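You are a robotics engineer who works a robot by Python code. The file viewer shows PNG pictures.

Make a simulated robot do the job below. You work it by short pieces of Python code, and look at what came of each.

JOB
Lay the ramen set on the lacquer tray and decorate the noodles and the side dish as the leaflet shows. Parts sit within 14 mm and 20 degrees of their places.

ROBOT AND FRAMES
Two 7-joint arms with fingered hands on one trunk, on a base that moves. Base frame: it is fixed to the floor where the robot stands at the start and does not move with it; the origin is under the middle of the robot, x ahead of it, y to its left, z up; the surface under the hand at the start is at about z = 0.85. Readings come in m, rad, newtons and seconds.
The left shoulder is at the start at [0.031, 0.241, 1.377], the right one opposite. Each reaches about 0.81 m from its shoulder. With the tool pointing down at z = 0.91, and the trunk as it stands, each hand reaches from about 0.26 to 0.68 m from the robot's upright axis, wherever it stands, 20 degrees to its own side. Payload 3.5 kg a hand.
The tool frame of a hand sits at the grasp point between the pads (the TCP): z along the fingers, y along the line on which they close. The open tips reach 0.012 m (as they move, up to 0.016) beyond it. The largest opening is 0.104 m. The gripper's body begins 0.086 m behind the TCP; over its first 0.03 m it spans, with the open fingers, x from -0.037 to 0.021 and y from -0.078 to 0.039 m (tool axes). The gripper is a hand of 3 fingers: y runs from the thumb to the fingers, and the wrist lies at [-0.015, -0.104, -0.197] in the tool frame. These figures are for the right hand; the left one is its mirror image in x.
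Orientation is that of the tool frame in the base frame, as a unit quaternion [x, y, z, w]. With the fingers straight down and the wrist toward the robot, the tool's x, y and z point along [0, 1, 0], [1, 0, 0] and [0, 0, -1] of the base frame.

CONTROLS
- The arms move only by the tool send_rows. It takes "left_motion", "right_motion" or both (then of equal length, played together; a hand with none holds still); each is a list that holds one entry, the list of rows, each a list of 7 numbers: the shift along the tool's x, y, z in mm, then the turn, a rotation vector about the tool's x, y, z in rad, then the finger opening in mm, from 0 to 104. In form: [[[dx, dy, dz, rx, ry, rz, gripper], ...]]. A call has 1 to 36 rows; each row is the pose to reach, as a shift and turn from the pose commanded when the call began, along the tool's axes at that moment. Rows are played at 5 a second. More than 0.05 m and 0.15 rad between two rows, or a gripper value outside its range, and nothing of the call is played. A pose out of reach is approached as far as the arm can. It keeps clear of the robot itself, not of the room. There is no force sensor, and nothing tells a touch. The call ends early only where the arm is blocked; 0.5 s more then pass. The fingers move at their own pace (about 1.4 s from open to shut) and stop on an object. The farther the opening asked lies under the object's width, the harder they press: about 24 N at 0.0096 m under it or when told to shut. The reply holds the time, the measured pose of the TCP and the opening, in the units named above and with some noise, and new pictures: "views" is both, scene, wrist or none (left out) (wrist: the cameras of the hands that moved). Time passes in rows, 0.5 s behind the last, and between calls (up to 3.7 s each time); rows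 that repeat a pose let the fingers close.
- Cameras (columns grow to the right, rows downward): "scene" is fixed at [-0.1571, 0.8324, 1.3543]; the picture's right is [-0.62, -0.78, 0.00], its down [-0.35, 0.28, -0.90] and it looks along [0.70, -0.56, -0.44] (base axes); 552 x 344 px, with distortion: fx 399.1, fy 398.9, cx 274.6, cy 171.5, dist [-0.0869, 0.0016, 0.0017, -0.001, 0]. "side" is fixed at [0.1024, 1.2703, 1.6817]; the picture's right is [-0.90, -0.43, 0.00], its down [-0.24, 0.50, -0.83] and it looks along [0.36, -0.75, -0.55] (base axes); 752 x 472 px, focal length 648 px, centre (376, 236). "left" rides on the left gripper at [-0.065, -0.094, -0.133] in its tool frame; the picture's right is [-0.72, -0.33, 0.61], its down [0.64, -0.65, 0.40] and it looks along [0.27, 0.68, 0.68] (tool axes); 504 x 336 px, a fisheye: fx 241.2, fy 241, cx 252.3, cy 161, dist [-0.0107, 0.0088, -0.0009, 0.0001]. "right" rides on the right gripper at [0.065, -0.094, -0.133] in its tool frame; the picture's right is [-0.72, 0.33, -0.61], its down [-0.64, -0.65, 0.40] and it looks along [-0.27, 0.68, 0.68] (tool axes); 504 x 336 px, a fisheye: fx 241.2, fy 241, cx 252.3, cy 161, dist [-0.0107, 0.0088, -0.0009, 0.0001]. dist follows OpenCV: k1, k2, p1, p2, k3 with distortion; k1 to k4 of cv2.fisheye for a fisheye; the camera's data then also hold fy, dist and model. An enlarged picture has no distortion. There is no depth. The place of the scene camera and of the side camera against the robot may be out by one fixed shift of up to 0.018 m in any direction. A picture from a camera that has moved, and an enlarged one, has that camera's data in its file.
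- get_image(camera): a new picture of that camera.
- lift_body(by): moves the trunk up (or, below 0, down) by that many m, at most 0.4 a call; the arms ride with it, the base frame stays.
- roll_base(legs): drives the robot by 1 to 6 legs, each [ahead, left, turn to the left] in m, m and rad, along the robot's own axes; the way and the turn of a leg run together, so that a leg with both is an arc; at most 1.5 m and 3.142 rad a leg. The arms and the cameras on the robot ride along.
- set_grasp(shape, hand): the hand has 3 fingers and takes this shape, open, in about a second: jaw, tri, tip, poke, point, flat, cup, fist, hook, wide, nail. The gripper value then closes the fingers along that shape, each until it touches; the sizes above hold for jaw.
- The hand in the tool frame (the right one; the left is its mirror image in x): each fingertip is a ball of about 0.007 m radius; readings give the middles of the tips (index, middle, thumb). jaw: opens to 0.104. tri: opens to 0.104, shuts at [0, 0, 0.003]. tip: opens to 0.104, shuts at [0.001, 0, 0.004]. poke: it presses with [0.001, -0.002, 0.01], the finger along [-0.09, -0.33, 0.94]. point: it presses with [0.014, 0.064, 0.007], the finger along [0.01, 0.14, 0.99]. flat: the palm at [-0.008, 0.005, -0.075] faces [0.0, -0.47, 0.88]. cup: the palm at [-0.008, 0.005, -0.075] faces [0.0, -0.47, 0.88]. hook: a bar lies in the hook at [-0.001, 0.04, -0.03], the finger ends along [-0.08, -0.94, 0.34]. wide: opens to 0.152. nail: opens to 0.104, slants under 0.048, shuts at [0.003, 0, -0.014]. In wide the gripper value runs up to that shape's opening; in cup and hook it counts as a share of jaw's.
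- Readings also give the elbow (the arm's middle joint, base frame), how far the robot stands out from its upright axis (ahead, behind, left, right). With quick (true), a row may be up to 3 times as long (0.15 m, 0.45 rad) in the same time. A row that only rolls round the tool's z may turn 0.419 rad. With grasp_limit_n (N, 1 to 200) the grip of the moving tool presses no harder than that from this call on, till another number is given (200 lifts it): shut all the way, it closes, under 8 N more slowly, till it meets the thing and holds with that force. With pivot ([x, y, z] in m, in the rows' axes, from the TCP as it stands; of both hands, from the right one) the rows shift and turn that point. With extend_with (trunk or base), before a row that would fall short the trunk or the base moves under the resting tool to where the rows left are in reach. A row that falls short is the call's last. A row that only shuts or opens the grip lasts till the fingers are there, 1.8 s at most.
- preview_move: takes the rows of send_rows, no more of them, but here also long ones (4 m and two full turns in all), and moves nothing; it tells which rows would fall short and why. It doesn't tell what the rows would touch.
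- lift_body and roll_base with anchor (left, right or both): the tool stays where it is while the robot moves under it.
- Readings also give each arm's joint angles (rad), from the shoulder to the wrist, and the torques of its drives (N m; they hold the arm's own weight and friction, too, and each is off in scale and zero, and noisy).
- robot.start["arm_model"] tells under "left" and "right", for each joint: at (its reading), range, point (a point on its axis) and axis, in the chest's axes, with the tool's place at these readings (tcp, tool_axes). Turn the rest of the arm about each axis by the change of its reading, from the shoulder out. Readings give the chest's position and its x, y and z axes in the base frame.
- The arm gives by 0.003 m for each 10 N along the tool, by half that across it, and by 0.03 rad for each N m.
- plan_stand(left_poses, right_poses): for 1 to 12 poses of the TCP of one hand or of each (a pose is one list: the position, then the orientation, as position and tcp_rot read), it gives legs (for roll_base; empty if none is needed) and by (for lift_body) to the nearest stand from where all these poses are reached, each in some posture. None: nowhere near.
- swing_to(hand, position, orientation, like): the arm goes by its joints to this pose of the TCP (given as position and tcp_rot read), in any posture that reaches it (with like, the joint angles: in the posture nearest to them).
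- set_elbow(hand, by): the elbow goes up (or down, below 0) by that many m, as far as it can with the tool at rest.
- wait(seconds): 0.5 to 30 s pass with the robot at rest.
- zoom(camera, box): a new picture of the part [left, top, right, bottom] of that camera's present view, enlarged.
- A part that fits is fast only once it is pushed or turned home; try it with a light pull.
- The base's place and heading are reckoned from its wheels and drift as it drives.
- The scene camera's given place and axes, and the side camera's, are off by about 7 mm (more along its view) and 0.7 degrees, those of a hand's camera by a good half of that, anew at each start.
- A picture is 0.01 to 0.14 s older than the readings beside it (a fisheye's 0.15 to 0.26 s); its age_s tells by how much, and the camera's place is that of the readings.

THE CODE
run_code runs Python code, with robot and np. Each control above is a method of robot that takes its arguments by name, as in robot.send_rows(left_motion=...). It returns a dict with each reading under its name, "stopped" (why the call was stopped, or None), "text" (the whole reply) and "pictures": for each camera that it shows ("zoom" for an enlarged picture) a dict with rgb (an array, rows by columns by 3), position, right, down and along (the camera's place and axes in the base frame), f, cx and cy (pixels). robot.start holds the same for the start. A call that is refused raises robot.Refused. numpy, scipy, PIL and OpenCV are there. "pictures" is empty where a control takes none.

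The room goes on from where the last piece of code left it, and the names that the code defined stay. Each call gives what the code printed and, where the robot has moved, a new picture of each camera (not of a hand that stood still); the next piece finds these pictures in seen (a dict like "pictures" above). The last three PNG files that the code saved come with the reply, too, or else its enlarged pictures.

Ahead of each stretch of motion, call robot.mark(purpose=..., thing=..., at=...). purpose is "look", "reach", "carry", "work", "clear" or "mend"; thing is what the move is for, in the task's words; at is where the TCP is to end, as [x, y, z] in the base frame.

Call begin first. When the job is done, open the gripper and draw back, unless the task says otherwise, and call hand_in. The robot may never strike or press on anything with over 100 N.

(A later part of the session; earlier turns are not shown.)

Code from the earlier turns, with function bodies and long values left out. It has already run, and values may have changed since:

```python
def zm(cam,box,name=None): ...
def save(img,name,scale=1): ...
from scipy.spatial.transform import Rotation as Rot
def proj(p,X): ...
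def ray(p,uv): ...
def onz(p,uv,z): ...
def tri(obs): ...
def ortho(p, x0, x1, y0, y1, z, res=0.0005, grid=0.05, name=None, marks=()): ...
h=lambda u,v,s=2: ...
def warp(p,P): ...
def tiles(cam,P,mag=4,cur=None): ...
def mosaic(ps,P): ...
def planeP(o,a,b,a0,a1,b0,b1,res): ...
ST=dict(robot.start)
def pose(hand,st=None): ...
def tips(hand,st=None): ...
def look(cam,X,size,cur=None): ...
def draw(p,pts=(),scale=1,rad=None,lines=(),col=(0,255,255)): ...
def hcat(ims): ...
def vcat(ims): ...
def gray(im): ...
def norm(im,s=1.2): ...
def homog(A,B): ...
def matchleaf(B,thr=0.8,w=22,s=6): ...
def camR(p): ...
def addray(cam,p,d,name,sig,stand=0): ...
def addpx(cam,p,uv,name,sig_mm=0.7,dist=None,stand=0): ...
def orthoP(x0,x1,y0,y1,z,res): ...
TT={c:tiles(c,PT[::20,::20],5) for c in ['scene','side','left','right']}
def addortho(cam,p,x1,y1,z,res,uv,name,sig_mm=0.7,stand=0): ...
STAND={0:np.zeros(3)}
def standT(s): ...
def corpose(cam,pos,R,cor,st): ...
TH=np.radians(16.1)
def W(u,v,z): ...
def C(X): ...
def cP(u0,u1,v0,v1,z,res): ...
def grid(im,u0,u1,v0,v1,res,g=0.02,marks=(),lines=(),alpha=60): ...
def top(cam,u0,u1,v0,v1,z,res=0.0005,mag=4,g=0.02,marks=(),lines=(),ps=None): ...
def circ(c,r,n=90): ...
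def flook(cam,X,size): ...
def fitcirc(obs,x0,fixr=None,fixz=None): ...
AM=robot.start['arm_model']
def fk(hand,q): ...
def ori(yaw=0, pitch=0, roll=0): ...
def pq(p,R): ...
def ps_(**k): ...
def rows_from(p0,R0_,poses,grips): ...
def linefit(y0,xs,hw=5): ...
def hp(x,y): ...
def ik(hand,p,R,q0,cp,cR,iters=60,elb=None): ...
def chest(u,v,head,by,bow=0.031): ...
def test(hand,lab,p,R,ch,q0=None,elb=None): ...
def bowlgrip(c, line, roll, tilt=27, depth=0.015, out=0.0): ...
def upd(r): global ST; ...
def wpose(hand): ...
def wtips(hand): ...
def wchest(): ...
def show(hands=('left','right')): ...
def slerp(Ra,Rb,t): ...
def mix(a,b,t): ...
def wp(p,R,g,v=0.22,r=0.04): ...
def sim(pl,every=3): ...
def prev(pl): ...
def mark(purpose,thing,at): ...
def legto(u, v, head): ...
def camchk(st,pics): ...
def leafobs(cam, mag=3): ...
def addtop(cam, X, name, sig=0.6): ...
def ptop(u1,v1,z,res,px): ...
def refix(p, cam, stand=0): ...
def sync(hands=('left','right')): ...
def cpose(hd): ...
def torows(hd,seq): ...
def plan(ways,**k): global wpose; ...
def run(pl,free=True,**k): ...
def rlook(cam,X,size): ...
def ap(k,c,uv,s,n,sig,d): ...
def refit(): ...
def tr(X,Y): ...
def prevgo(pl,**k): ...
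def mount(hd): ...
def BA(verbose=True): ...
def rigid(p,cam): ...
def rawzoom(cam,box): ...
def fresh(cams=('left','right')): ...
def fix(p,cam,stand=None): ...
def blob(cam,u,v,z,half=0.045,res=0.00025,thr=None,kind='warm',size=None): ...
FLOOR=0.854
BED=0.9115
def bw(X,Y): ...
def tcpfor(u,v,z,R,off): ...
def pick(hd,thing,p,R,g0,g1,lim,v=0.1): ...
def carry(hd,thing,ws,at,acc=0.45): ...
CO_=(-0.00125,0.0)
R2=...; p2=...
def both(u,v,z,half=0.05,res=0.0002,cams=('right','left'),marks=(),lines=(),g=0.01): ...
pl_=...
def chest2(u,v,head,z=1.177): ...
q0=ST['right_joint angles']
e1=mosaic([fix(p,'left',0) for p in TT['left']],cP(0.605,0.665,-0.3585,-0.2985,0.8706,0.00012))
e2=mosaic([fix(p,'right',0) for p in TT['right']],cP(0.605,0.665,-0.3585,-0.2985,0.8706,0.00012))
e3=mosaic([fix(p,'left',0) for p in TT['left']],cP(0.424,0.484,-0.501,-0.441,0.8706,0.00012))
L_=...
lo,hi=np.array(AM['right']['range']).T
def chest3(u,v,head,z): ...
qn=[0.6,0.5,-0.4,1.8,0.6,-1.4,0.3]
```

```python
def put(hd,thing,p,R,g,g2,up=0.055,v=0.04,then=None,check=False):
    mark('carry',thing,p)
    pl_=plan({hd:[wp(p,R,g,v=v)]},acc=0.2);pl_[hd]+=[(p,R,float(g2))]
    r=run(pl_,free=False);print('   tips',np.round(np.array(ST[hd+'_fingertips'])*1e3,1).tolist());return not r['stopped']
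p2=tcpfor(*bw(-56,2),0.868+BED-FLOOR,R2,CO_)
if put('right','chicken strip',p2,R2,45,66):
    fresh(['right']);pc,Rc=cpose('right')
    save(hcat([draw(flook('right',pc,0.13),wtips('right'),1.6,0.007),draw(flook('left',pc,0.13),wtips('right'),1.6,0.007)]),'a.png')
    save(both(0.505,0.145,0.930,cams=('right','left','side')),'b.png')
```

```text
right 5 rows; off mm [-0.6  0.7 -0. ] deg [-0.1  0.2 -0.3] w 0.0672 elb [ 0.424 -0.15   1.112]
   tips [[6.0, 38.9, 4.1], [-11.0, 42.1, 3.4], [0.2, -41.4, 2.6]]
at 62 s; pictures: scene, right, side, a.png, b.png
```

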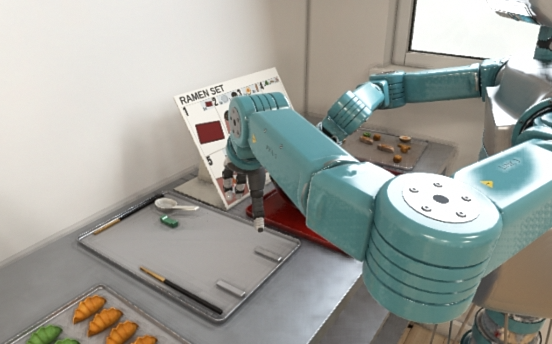

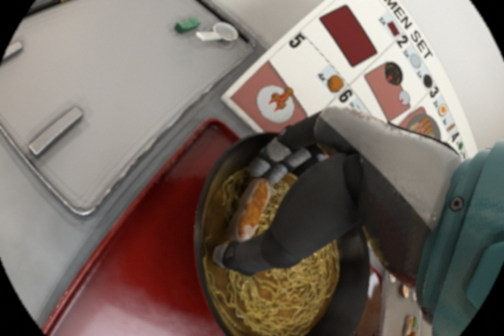

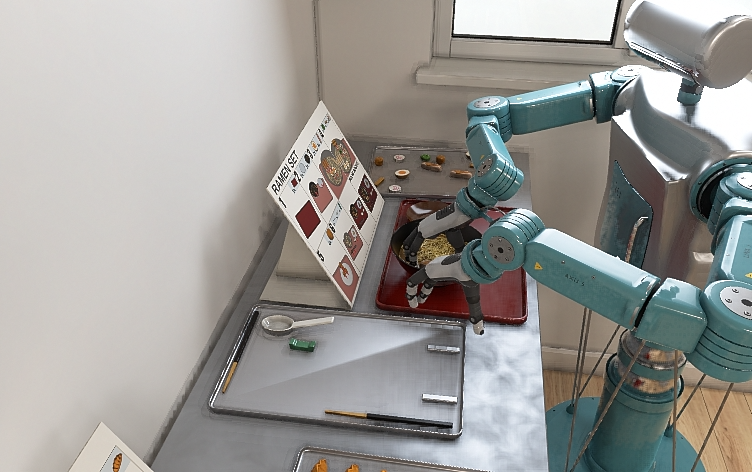

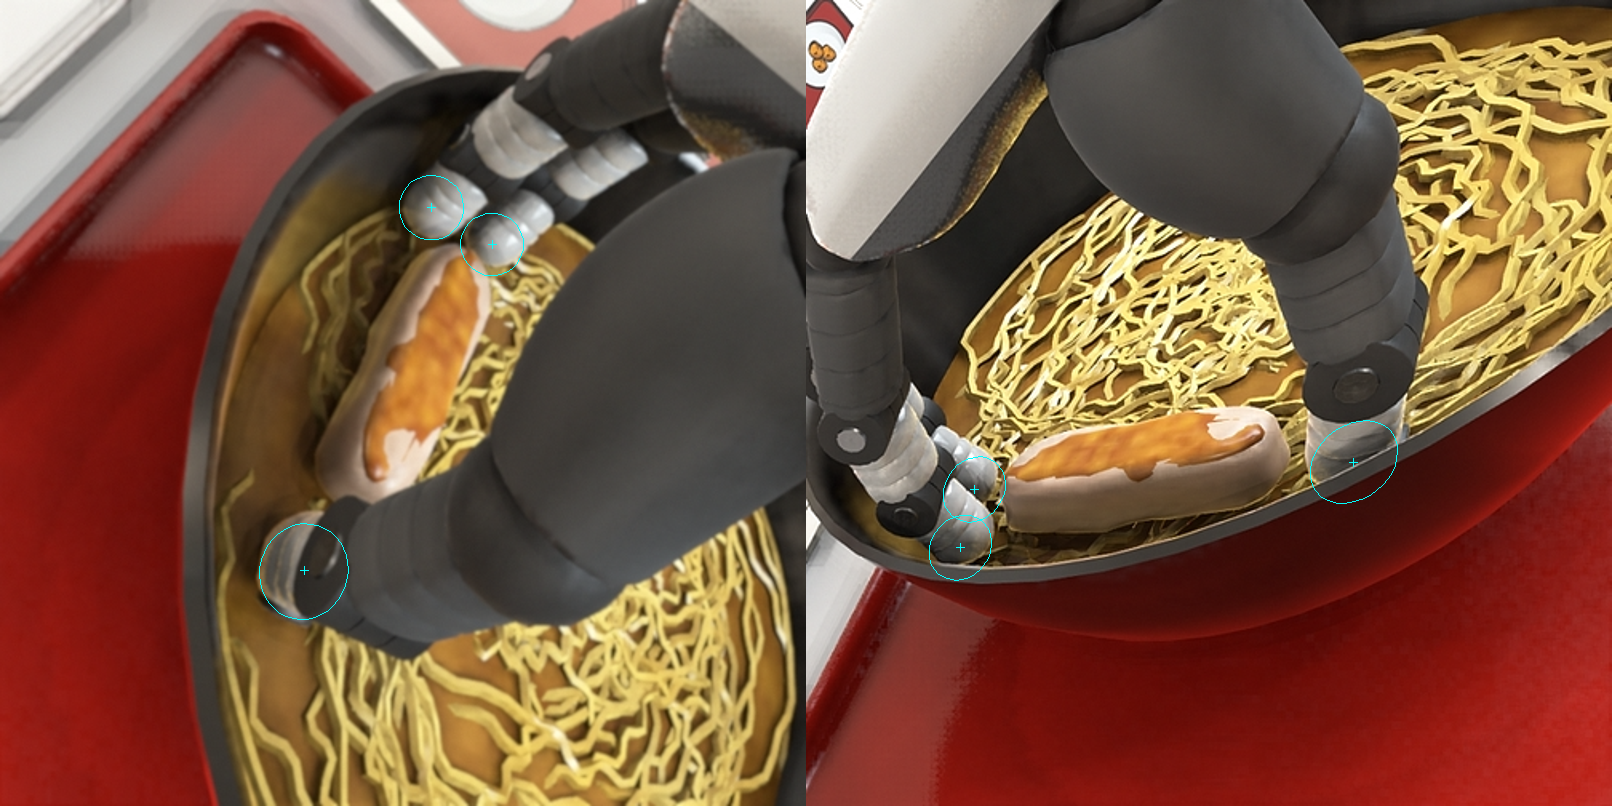

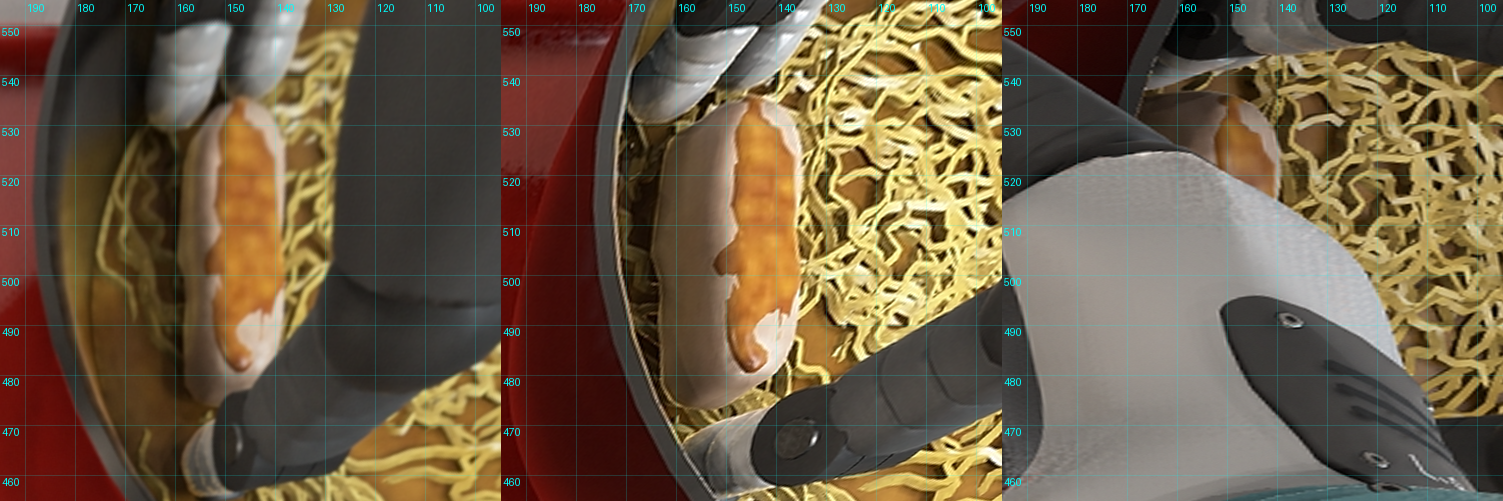

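```python
mark('clear','chicken strip',p2+[0,0,0.055])
r=run(plan({'right':[wp(p2+[0,0,0.025],R2,66,v=0.08,r=0.01),wp(p2+W(0,-0.015,0.055),R2,68,v=0.12)]}))
mark('reach','chicken strip',W(0.481,-0.357,0.868))
leg=legto(-0.01,0.095,15);print(leg)
r=upd(robot.roll_base(legs=[leg],anchor='both'));STAND[3]=STAND[2].copy();SID=3;sync();show();print(r['stopped'],ST['stands out']);fresh()
print(leafobs('right'),leafobs('left',4));BA(False);print(STAND[3])
R1=ori(-2);p1=tcpfor(0.481,-0.357,0.868,R1,CO_)
pl_=plan({'right':[wp(W(0.495,-0.2,0.98),R1,76,r=0.08),wp(p1+[0,0,0.05],R1,76)]});prev(pl_);sim(pl_)
save(both(0.505,0.12,0.930,0.07,0.0003,cams=('right','left','side')),'a.png')
```

```text
right 4 rows; off mm [-1.7  1.9  0.4] deg [ 0.1 -0.1 -0.1] w 0.0689 elb [ 0.433 -0.158  1.135]
[-0.0027515008285854225, 0.07125845858524196, 0.06014016415536655]
t 65.4 stopped None base [-0.0337, 0.0875, 0.554] chest [0.043 0.11  1.178] bow 8.7
  left [0.4685 0.3824 1.0021] yaw -29.6 z [ 0.  0. -1.] wide w 0.1026 elbow [0.159 0.605 1.173] q [ 1.7   0.85 -1.46  1.83  1.44 -1.03  0.22]
    tips [[-5.9, 56.5, 4.2], [10.7, 58.9, 3.4], [-0.7, -59.1, 1.7]] tq [12.72, 0.39, 6.8, 0.74, -0.02, 0.6, 0.01]
  right [0.5049 0.1375 0.9804] yaw 2.4 z [-0.004 -0.001 -1.   ] jaw w 0.0687 elbow [ 0.423 -0.156  1.14 ] q [ 1.58  0.49 -1.4   2.    0.85 -1.77  1.6 ]
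    tips [[5.9, 40.2, 3.9], [-11.4, 40.9, 4.5], [0.0, -41.6, 4.0]] tq [12.46, -0.11, 5.49, -0.16, -0.59, 0.14, 0.21]
None [0.605, 0.24, 0.516, 0.42]
26 30
[-0.00064948  0.00115454 -0.00848065]
14 rows: every row is in reach
right 2 [0.503 0.051 0.98 ] g70 err 0.000 0.00 q [ 1.56  0.78 -1.37  2.21  0.88 -1.73  1.56] elb [ 0.4  -0.24  1.14] wr [0.4  0.03 1.18]
right 5 [ 0.499 -0.073  0.98 ] g73 err 0.000 0.00 q [ 1.51  1.26 -1.32  2.38  0.93 -1.52  1.37] elb [ 0.31 -0.35  1.16] wr [ 0.4  -0.09  1.18]
right 8 [ 0.494 -0.198  0.973] g76 err 0.000 0.00 q [ 1.46  1.7  -1.34  2.34  1.01 -1.17  1.07] elb [ 0.2  -0.41  1.18] wr [ 0.39 -0.21  1.17]
right 11 [ 0.485 -0.316  0.934] g76 err 0.000 0.00 q [ 1.38  1.95 -1.49  2.13  1.13 -0.76  0.71] elb [ 0.13 -0.42  1.21] wr [ 0.38 -0.33  1.13]
right 13 [ 0.481 -0.356  0.918] g76 err 0.000 0.00 q [ 1.35  1.98 -1.54  2.02  1.23 -0.64  0.55] elb [ 0.12 -0.42  1.21] wr [ 0.38 -0.37  1.12]
at 65 s; pictures: scene, right, left, side, a.png
```

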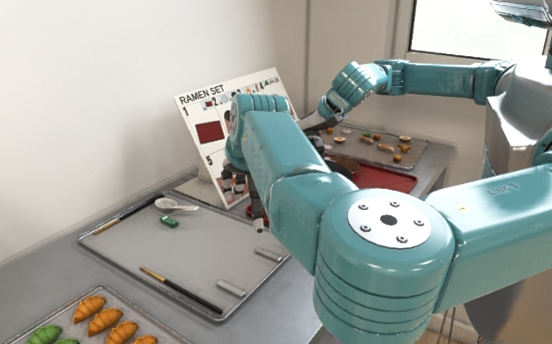

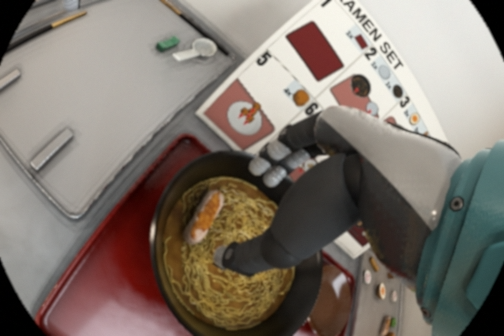

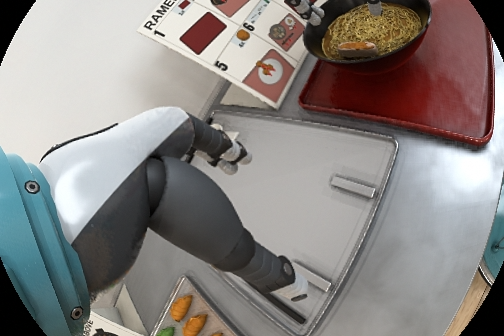

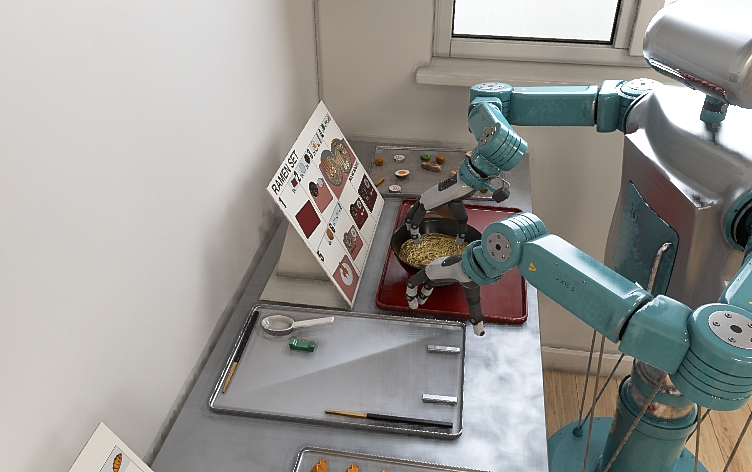

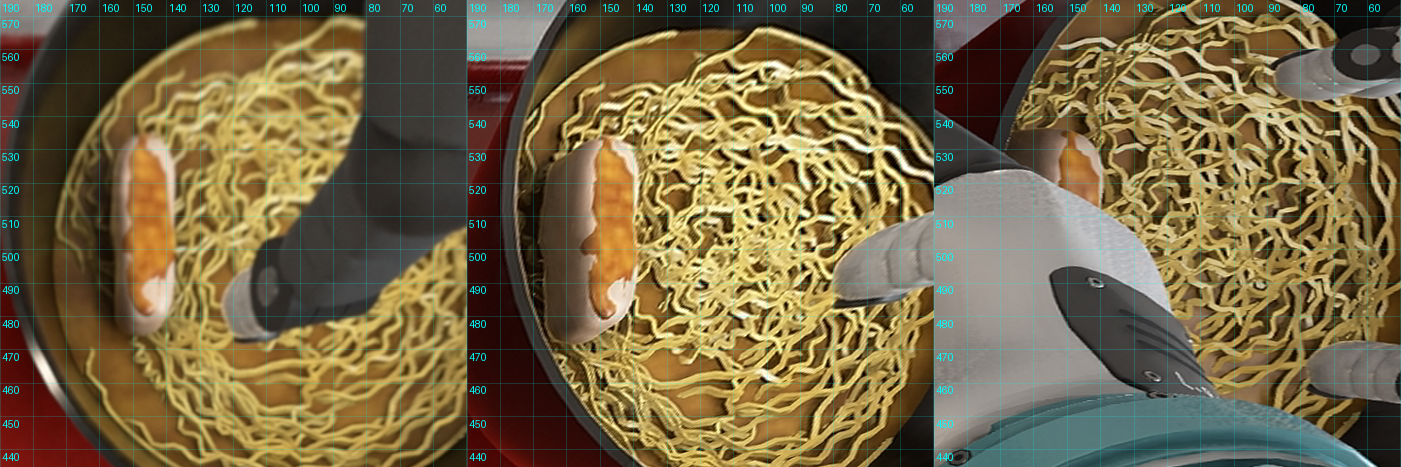

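```python
def goto(hd,thing,ws,at,acc=0.55):
    pl_=plan({hd:ws},acc=acc)
    if not prev(pl_):sim(pl_);return False
    mark('reach',thing,at);r=run(pl_);fresh([hd]);print('   q',np.round(ST[hd+'_joint angles'],2),'tips',np.round(np.array(ST[hd+'_fingertips'])*1e3,1).tolist());return not r['stopped']
goto('right','chicken strip',[wp(W(0.495,-0.2,0.98),R1,76,r=0.08),wp(p1+[0,0,0.06],R1,76)],p1)
save(both(0.481,-0.357,0.8635,0.045,0.00015,cams=('right','side')),'a.png')
```

```text
14 rows: every row is in reach
right 14 rows; off mm [-1.9  1.4  0.6] deg [ 0.   0.3 -0.1] w 0.0775 elb [ 0.115 -0.418  1.211]
   q [ 1.38  1.99 -1.53  2.03  1.26 -0.67  0.52] tips [[6.1, 44.5, 3.7], [-11.5, 45.1, 4.2], [0.2, -46.1, 2.3]]
at 69 s; pictures: scene, right, side, a.png
```

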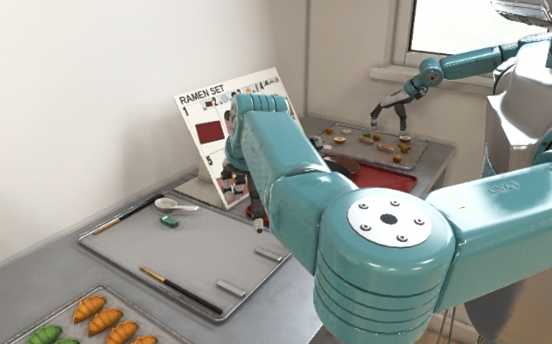

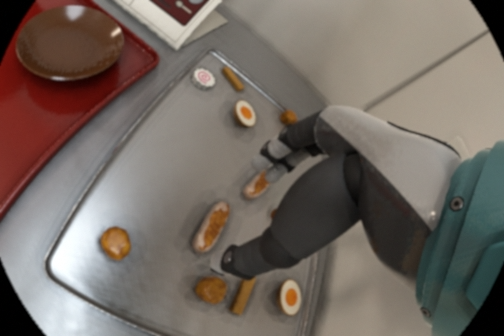

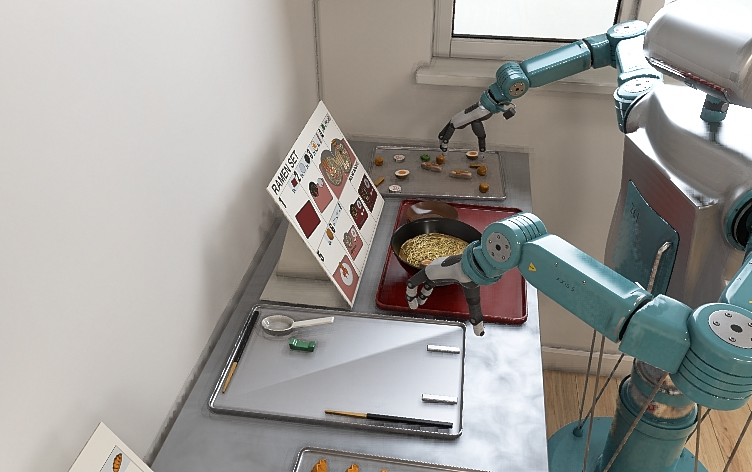

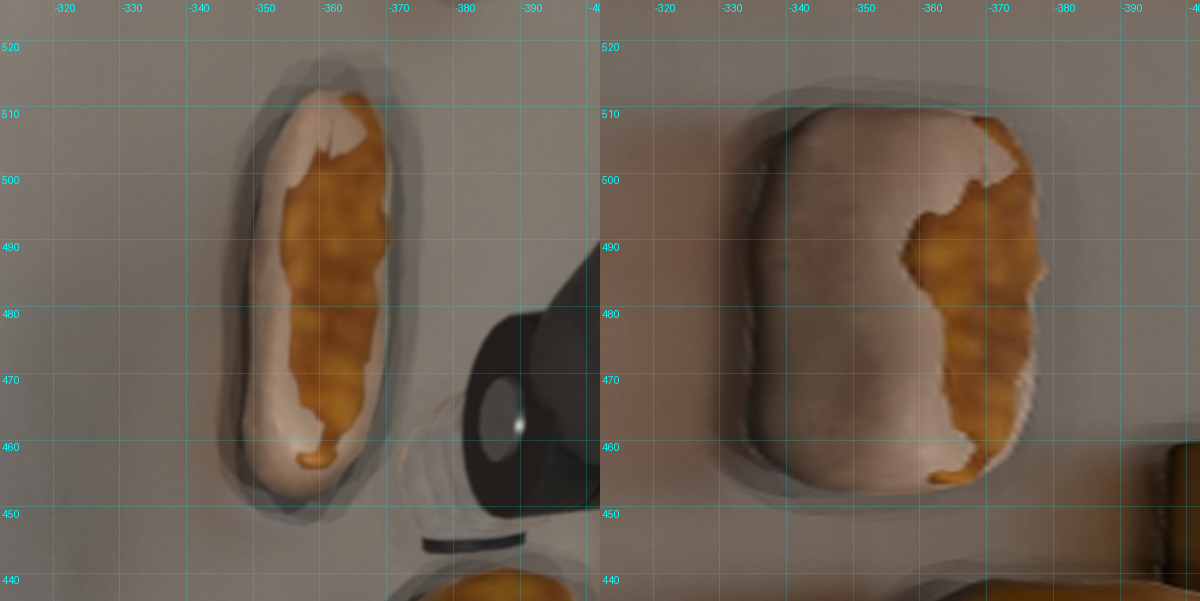

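```python
def ferry(thing,p1,R1,p2,R2,g,hov=0.02,zc=0.98,via=None):
    c1,c2=C(p1),C(p2);Rm=slerp(R1,R2,0.35)
    mid=via if via is not None else W(c1[0]+(c2[0]-c1[0])*0.3,c1[1]+(c2[1]-c1[1])*0.3,zc-0.005)
    return carry('right',thing,[wp(p1+[0,0,0.035],R1,g,v=0.1,r=0.015),wp(mid,Rm,g,r=0.08),wp(W(c2[0],c2[1]-0.008,zc),R2,g,r=0.03),wp(p2+[0,0,hov],R2,g,v=0.09)],p2)
R1=ori(-2.5);p1=tcpfor(0.4818,-0.3595,0.868,R1,CO_)
if pick('right','chicken strip',p1,R1,74,45,8) and 0.047<ST['right_width']<0.066:
    R2=ori(2);p2=tcpfor(*bw(-34.5,3),0.868+BED-FLOOR,R2,CO_)
    ferry('chicken strip',p1,R1,p2,R2,45,hov=0.024)
fresh(['right'])
save(vcat([both(0.505,0.135,0.954,cams=('right','left','side')),both(0.505,0.135,0.930,cams=('right','left','side'))]),'a.png');print(np.round(C(wtips('right')),4))
```

```text
right 6 rows; off mm [ 0.7  0.7 -1.1] deg [-0.4 -0.3  0. ] w 0.0496 elb [ 0.136 -0.418  1.199]
   tips [[7.0, 30.1, 3.8], [-11.9, 32.0, 3.9], [-0.2, -34.0, 3.0]]
16 rows: every row is in reach
right 16 rows; off mm [ 2.1  0.6 -0.6] deg [ 0.  -0.2  0. ] w 0.0482 elb [ 0.419 -0.168  1.125]
[[0.5396 0.1352 0.945 ]
 [0.5409 0.1174 0.9456]
 [0.4758 0.1249 0.9452]]
at 75 s; pictures: scene, right, side, a.png
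```

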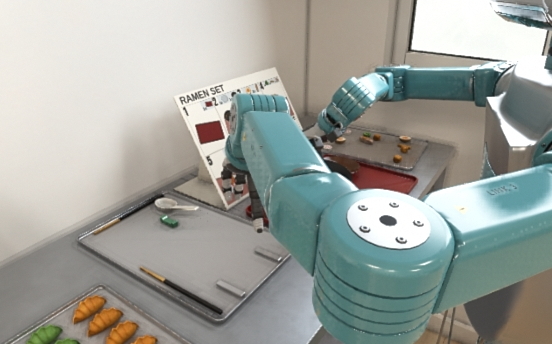

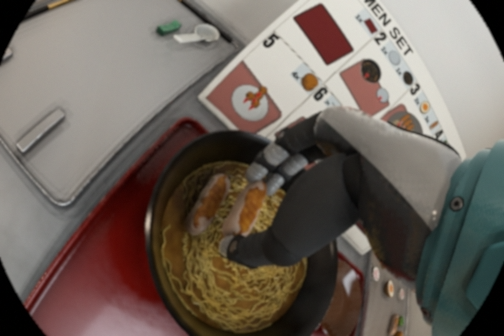

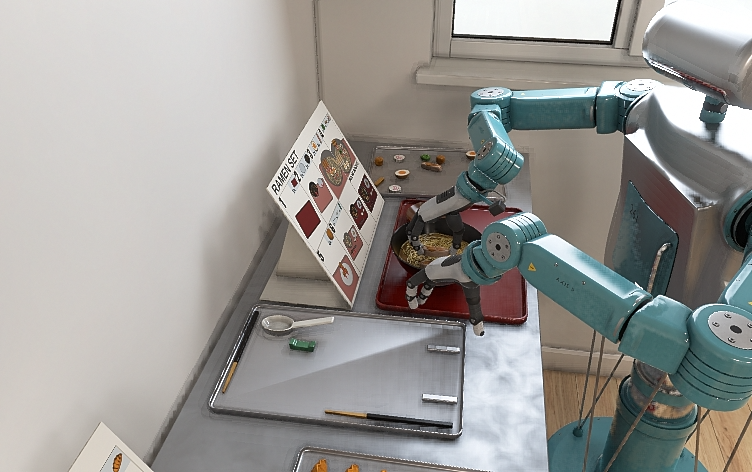

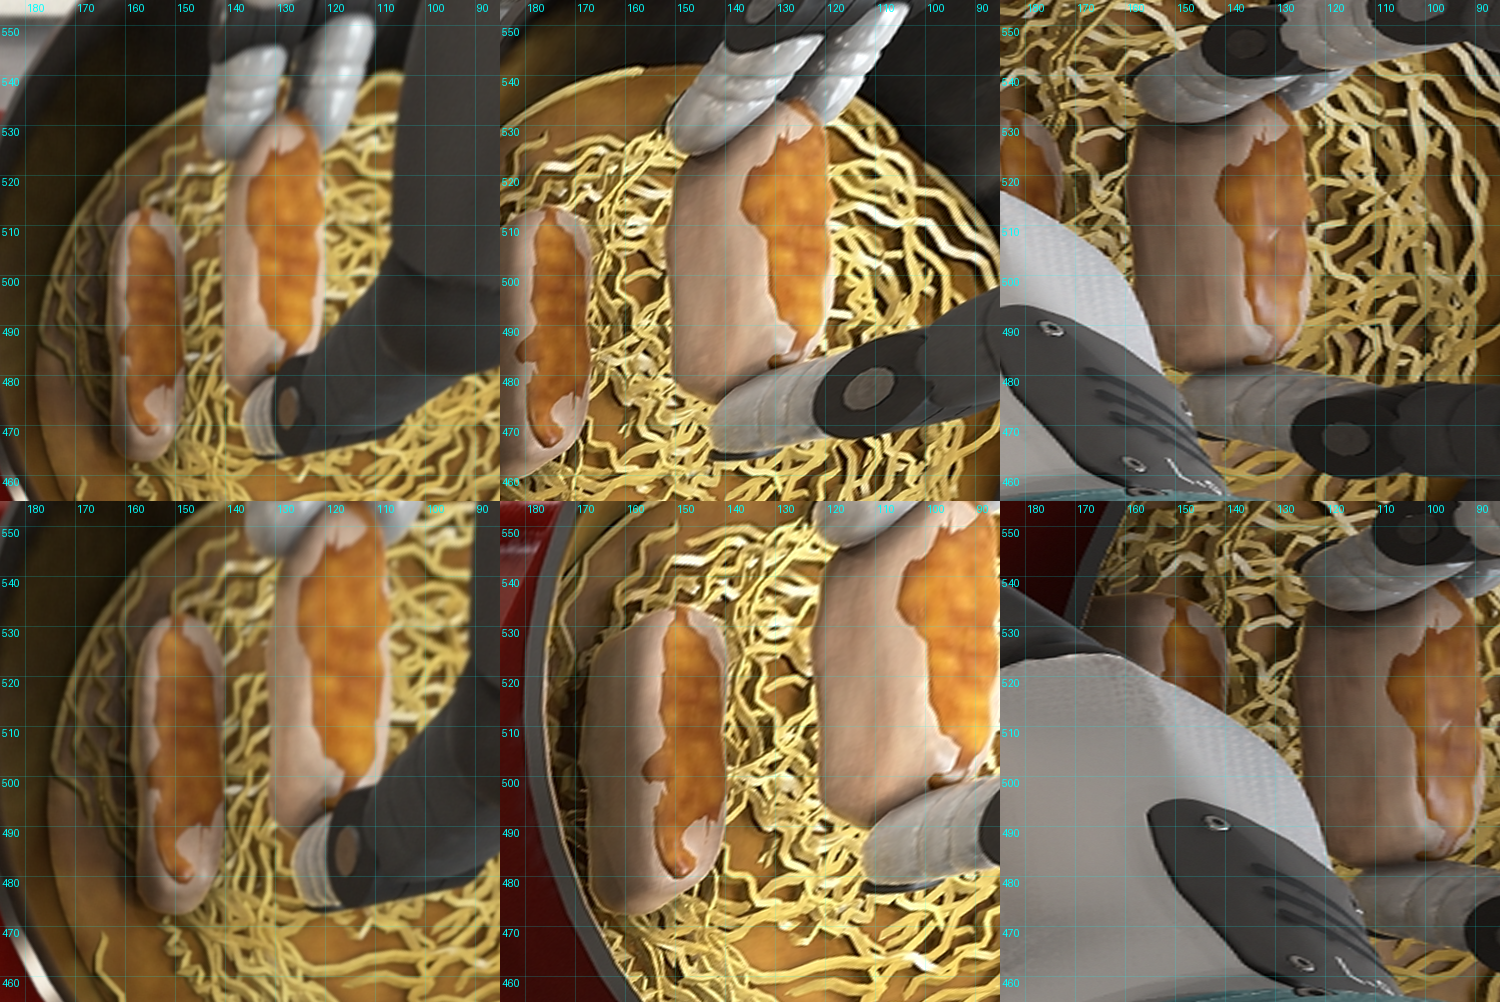

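```python
def leave(thing,p2,R2,g2,p1,R1,g0,hov=0.06,zc=0.98,up=0.028):
    c1,c2=C(p1),C(p2)
    ws=[wp(p2+[0,0,up],R2,g2,v=0.08,r=0.008),wp(W(c2[0],c2[1]-0.01,zc),R2,g2,v=0.18,r=0.03),wp(W(c1[0]+(c2[0]-c1[0])*0.3,c1[1]+(c2[1]-c1[1])*0.3,zc-0.005),slerp(R1,R2,0.3),g0,r=0.08),wp(p1+[0,0,hov],R1,g0)]
    return goto('right',thing,ws,p1)
p2=p2+W(0,-0.001,0)
if put('right','chicken strip',p2,R2,45,64):
    R1=ori(-18);p1=tcpfor(0.563,-0.390,0.868,R1,CO_)
    leave('chicken strip',p2,R2,64,p1,R1,76)
save(vcat([both(0.563,-0.390,0.8635,0.045,0.00015,cams=('right','side')),both(0.505,0.125,0.930,0.06,cams=('left','side'))]),'a.png')
```

```text
right 5 rows; off mm [ 0.7 -0.1 -1.8] deg [-0.1 -0.2  0. ] w 0.0665 elb [ 0.42  -0.171  1.109]
   tips [[6.8, 38.6, 4.0], [-11.1, 41.0, 4.5], [-1.0, -42.0, 2.7]]
16 rows: every row is in reach
right 16 rows; off mm [ 1.5 -0.3  0.8] deg [-0.1 -0.2 -0.1] w 0.0756 elb [ 0.188 -0.411  1.186]
   q [ 1.27  1.74 -1.34  1.73  1.15 -0.84  0.79] tips [[5.3, 44.8, 3.8], [-10.7, 45.2, 4.1], [-0.5, -44.7, 3.6]]
at 80 s; pictures: scene, right, side, a.png
```

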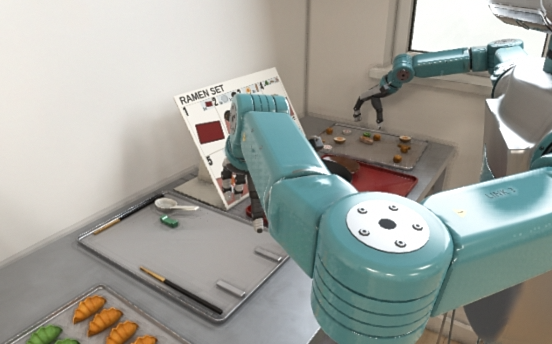

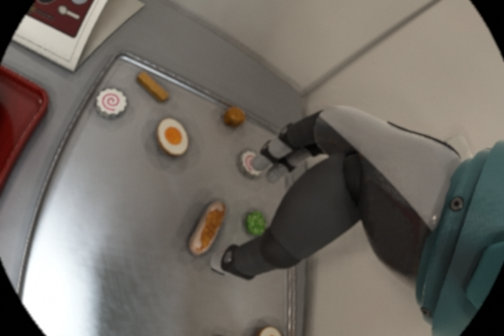

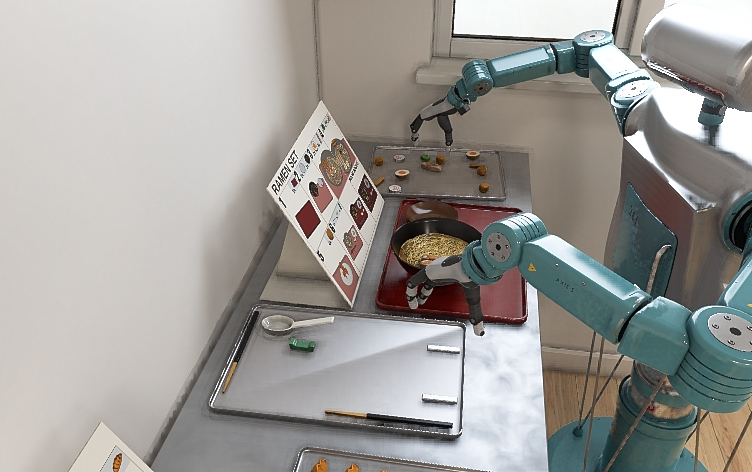

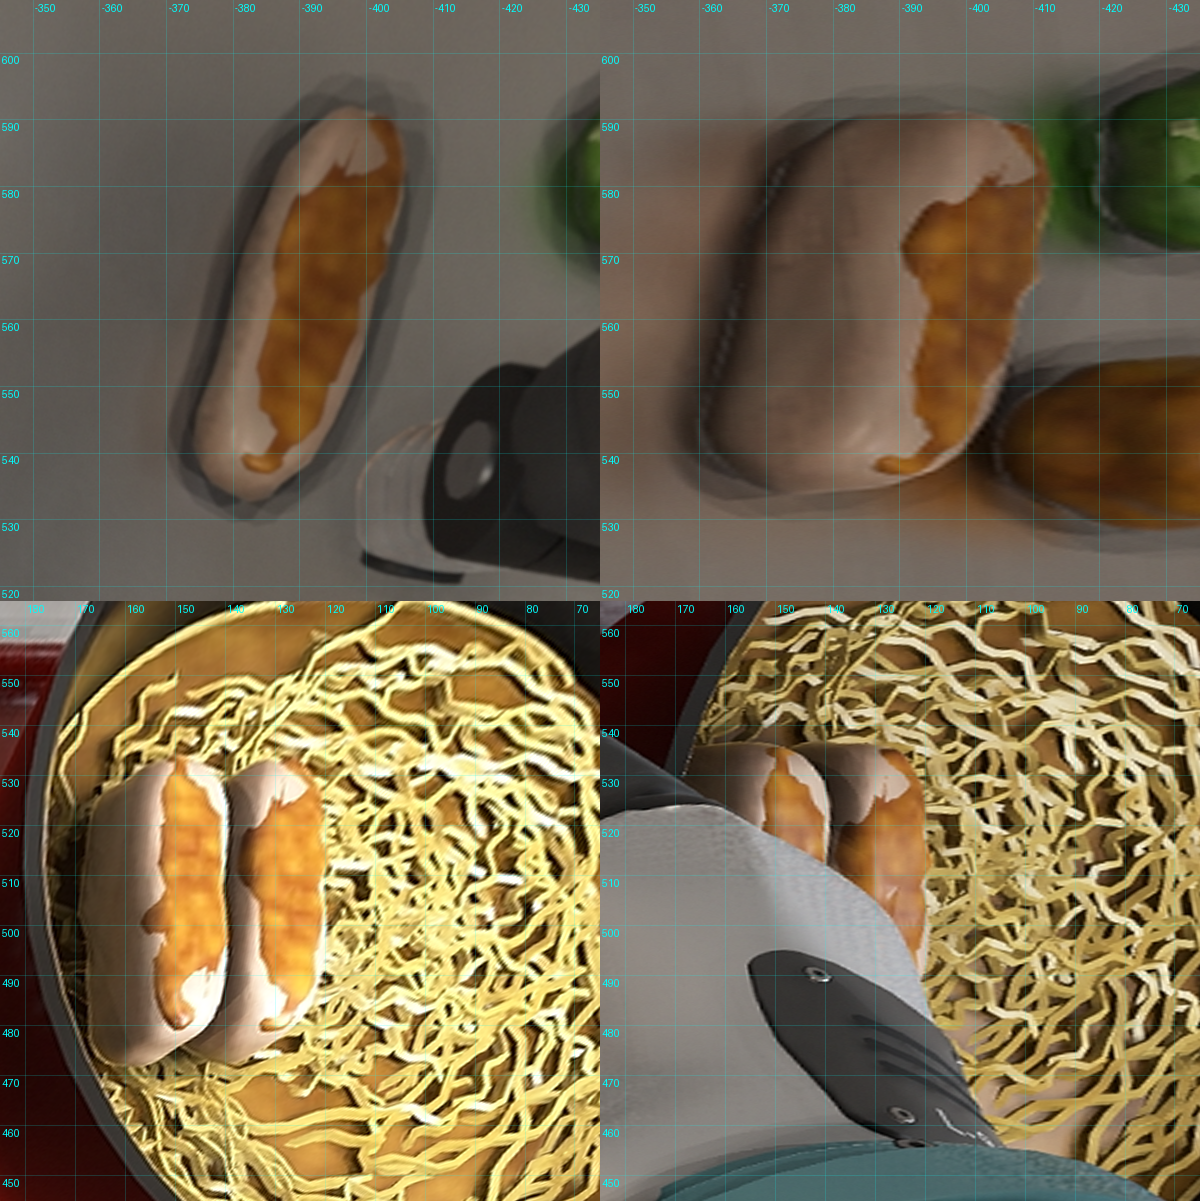

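```python
R1=ori(-14);p1=tcpfor(0.5625,-0.390,0.868,R1,CO_)
if pick('right','chicken strip',p1,R1,74,45,8) and 0.046<ST['right_width']<0.066:
    R2=ori(2);p2=tcpfor(*bw(-13,4),0.868+BED-FLOOR,R2,CO_)
    ferry('chicken strip',p1,R1,p2,R2,45,hov=0.024)
fresh(['right'])
save(vcat([both(0.505,0.115,0.953,cams=('right','left','side')),both(0.505,0.115,0.930,cams=('right','left','side'))]),'a.png');print(np.round(C(wtips('right')),4))
```

```text
right 6 rows; off mm [-1.2  0.8 -2. ] deg [0.1 0.1 0.3] w 0.0497 elb [ 0.204 -0.412  1.177]
   tips [[6.5, 29.1, 3.7], [-12.3, 32.4, 3.7], [-0.3, -34.2, 3.6]]
16 rows: every row is in reach
right 16 rows; off mm [-0.   0.3 -0. ] deg [-0.   0.2  0. ] w 0.0481 elb [ 0.412 -0.19   1.101]
[[0.5362 0.1122 0.945 ]
 [0.5401 0.0945 0.9456]
 [0.4752 0.1038 0.9467]]
at 87 s; pictures: scene, right, side, a.png
```

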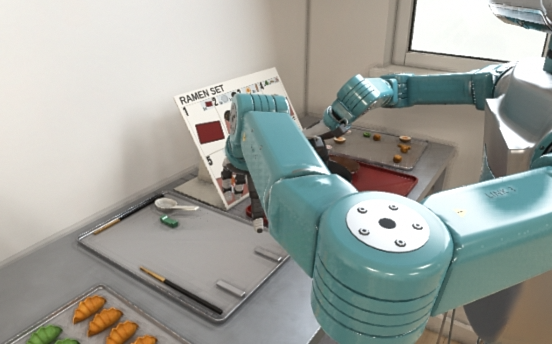

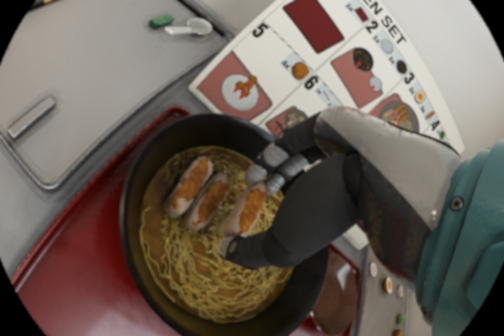

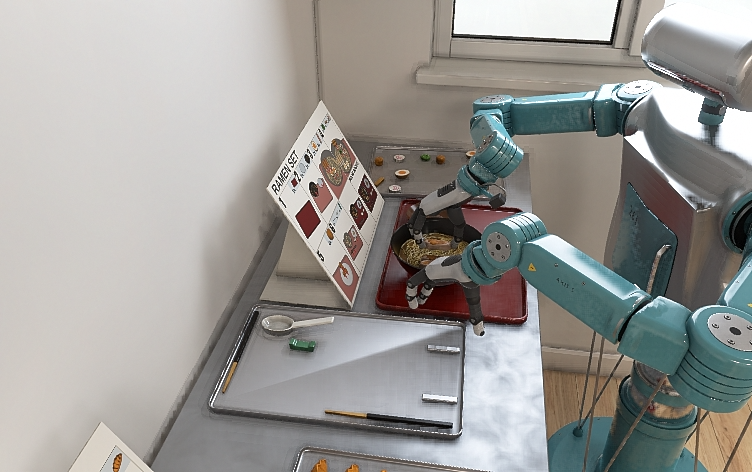

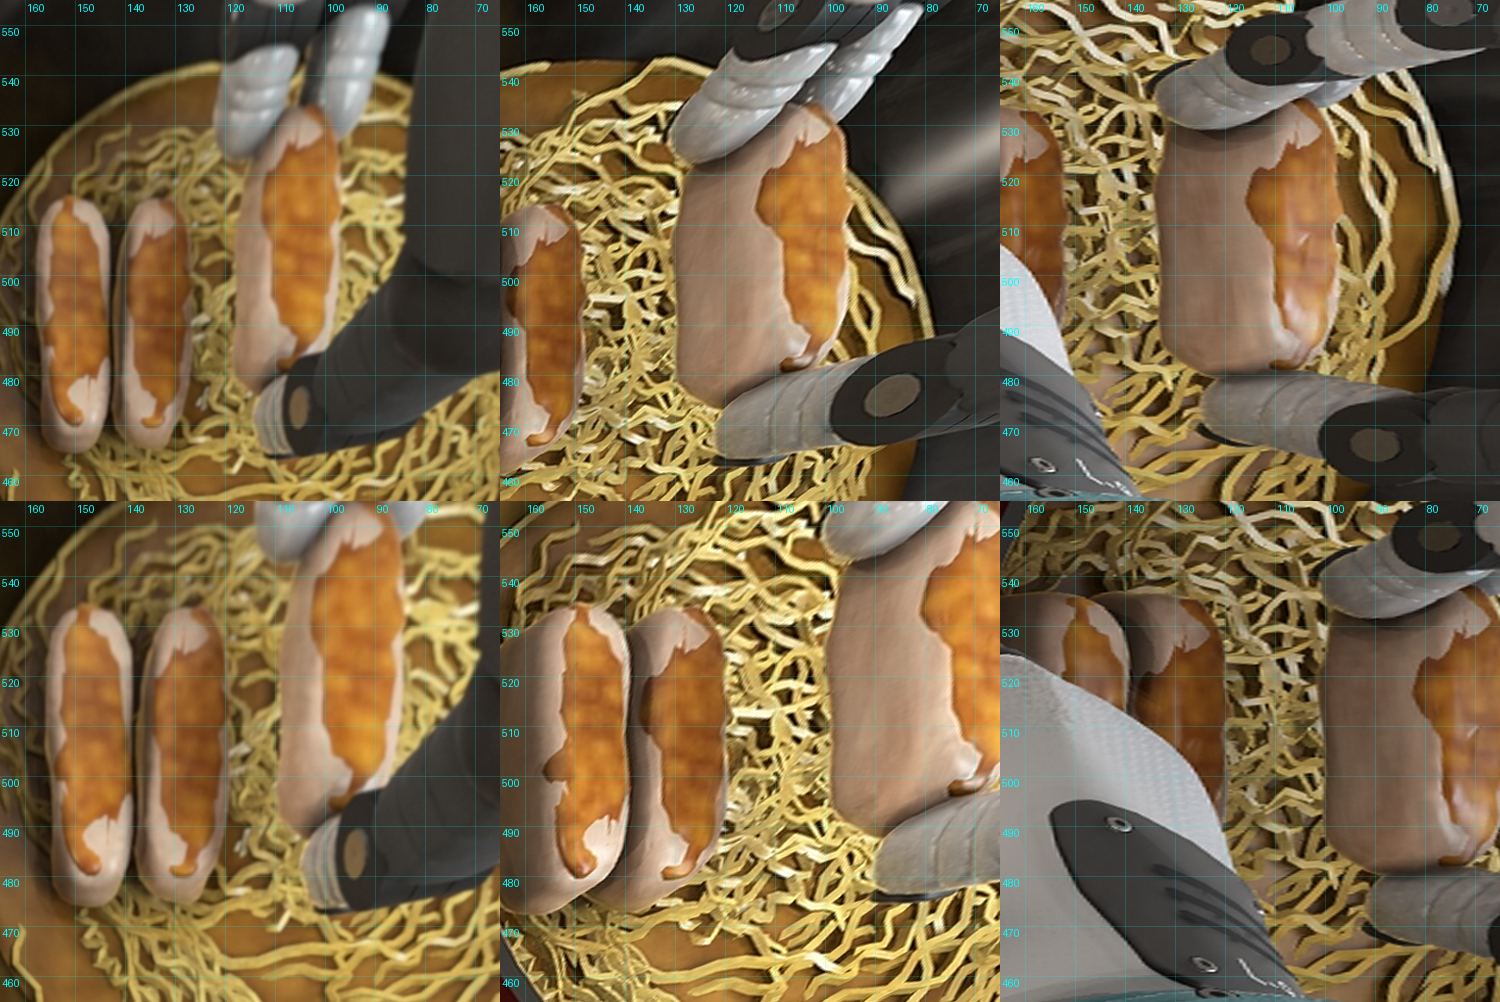

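```python
p2=p2+W(0,0.0015,0)
if put('right','chicken strip',p2,R2,45,64):
    R1=ori(-58);p1=tcpfor(0.454,-0.471,0.871,R1,CO_)
    leave('egg half',p2,R2,64,p1,R1,42,hov=0.05)
save(vcat([both(0.454,-0.471,0.8706,0.045,0.00015,cams=('right','side')),both(0.505,0.115,0.930,0.06,cams=('left','side'))]),'a.png')
save(both(0.454,-0.485,0.863,0.045,0.00015,cams=('right','side')),'b.png')
```

```text
right 5 rows; off mm [ 0.9  0.5 -0.6] deg [-0.   0.2  0. ] w 0.0641 elb [ 0.409 -0.19   1.091]
   tips [[6.2, 38.4, 4.0], [-11.2, 39.6, 4.1], [-0.7, -40.3, 3.5]]
17 rows: every row is in reach
right 17 rows; off mm [-2.1 -0.5  0.4] deg [-0.1  0.2  0.2] w 0.0418 elb [ 0.123 -0.417  1.216]
   q [ 1.27  1.98 -1.47  1.93  0.93 -1.08  1.53] tips [[6.6, 28.8, 4.0], [-11.2, 28.6, 3.9], [0.1, -29.0, 2.2]]
at 93 s; pictures: scene, right, side, a.png, b.png
```

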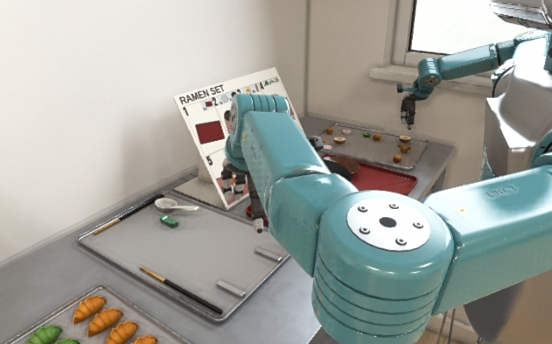

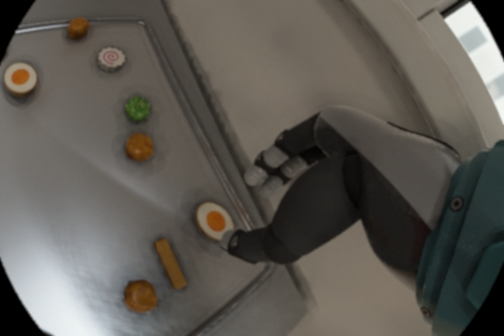

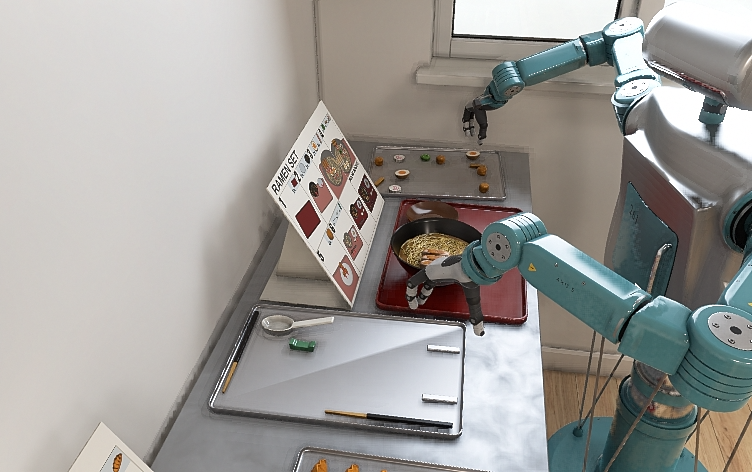

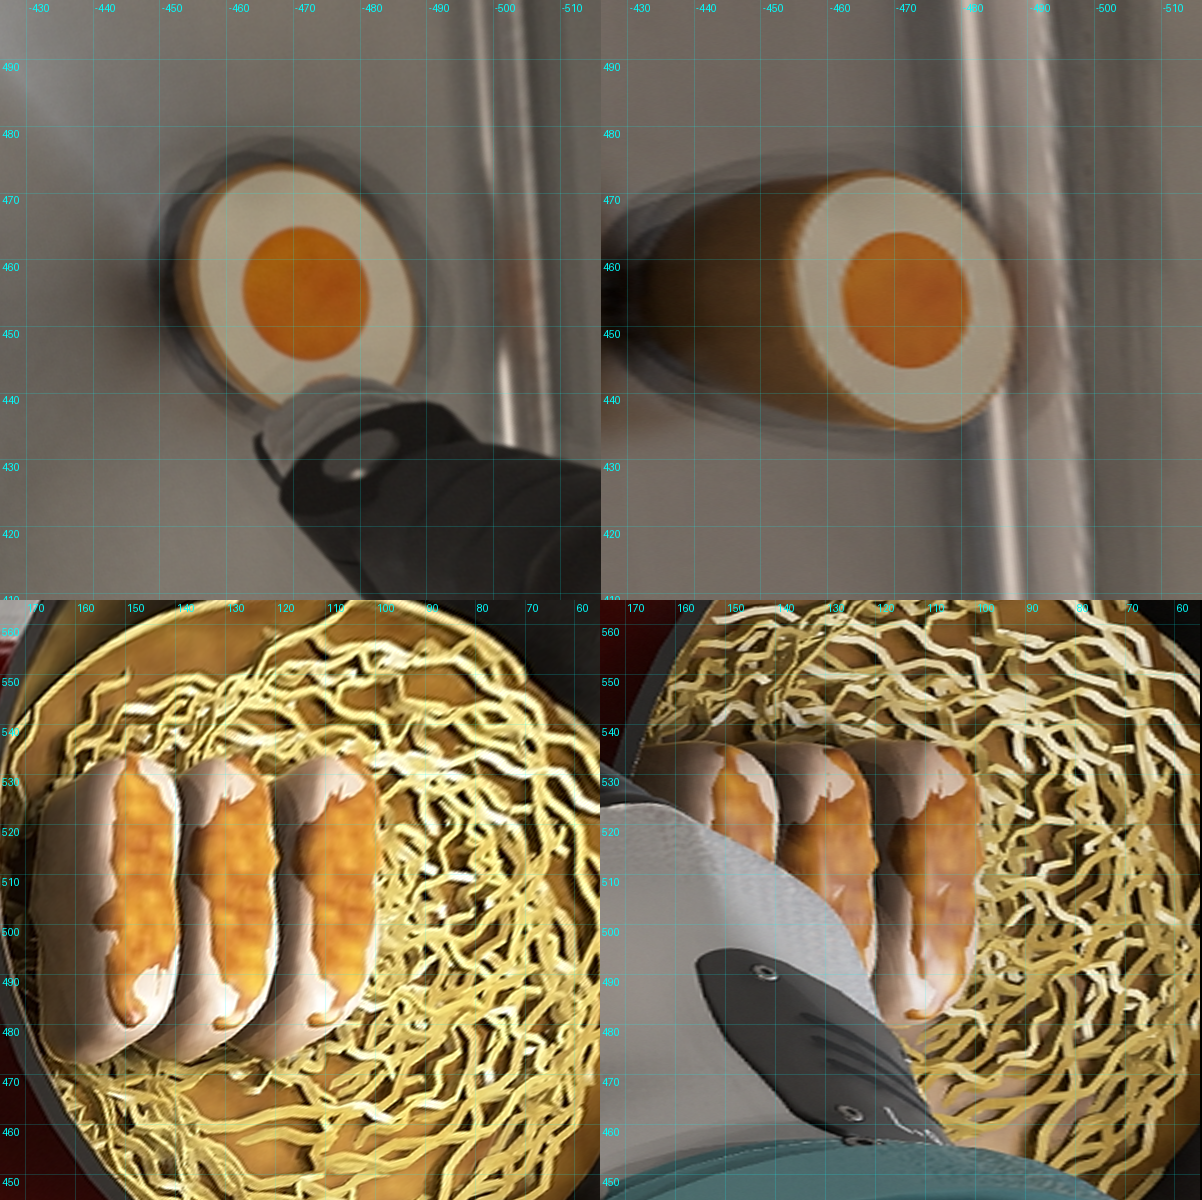

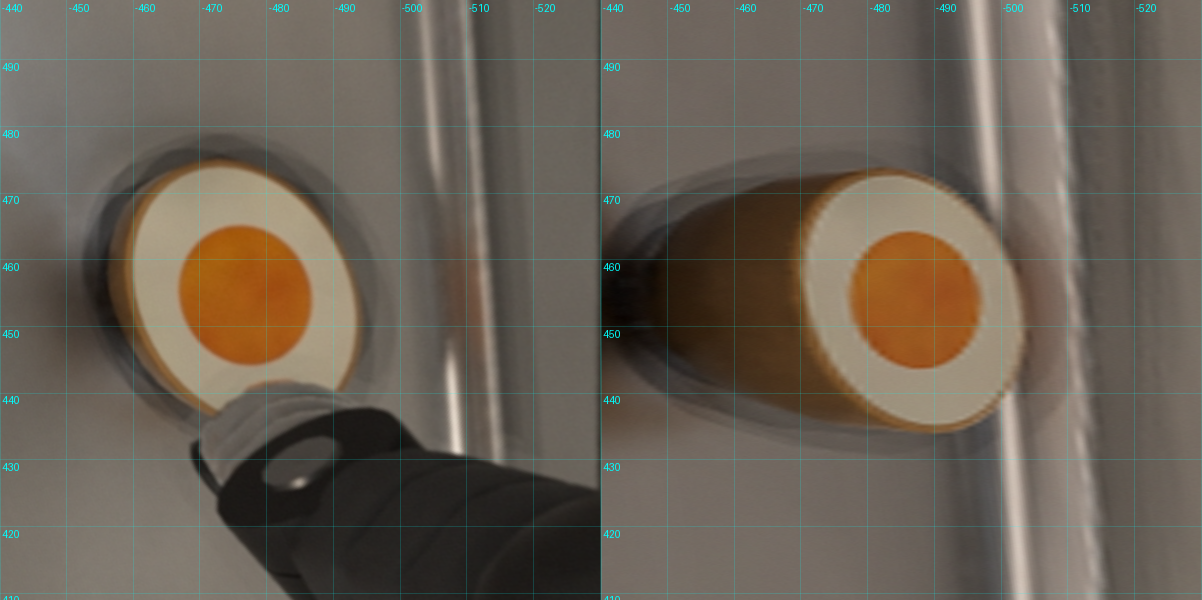

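```python
R1=ori(-60);p1=tcpfor(0.455,-0.4716,0.871,R1,CO_)
if pick('right','egg half',p1,R1,42,18,6) and 0.02<ST['right_width']<0.036:
    R2=ori(92);p2=tcpfor(*bw(-18.4,-50.5),0.871+BED-FLOOR,R2,CO_);g=18
    ws=[wp(p1+[0,0,0.035],R1,g,v=0.1,r=0.015),wp(W(0.46,-0.36,0.96),ori(-35),g,r=0.06),wp(W(0.46,-0.15,0.98),ori(30),g,r=0.08),wp(p2+W(0,-0.008,0.052),R2,g,r=0.03),wp(p2+[0,0,0.024],R2,g,v=0.09)]
    carry('right','egg half',ws,p2)
fresh(['right']);pc,Rc=cpose('right')
save(vcat([both(0.455,0.11,0.952,cams=('right','left','side')),both(0.46,0.11,0.930,cams=('right','left','side'))]),'a.png');print(np.round(C(wtips('right')),4))
save(hcat([draw(flook('right',pc,0.11),[],1.4,0.007),draw(flook('left',pc,0.11),[],1.4,0.007)]),'b.png')
```

```text
right 6 rows; off mm [-0.1 -0.4  0. ] deg [-0.2  0.3  0.2] w 0.0296 elb [ 0.146 -0.417  1.204]
   tips [[5.9, 19.5, 4.6], [-10.6, 19.9, 2.4], [-0.4, -21.2, 2.0]]
24 rows: every row is in reach
right 24 rows; off mm [ 0.4  1.2 -1.4] deg [-0.1 -0.1  0.1] w 0.0295 elb [ 0.386 -0.257  1.095]
[[0.4471 0.1288 0.947 ]
 [0.4636 0.1308 0.9488]
 [0.4548 0.0894 0.9491]]
at 100 s; pictures: scene, right, side, a.png, b.png
```

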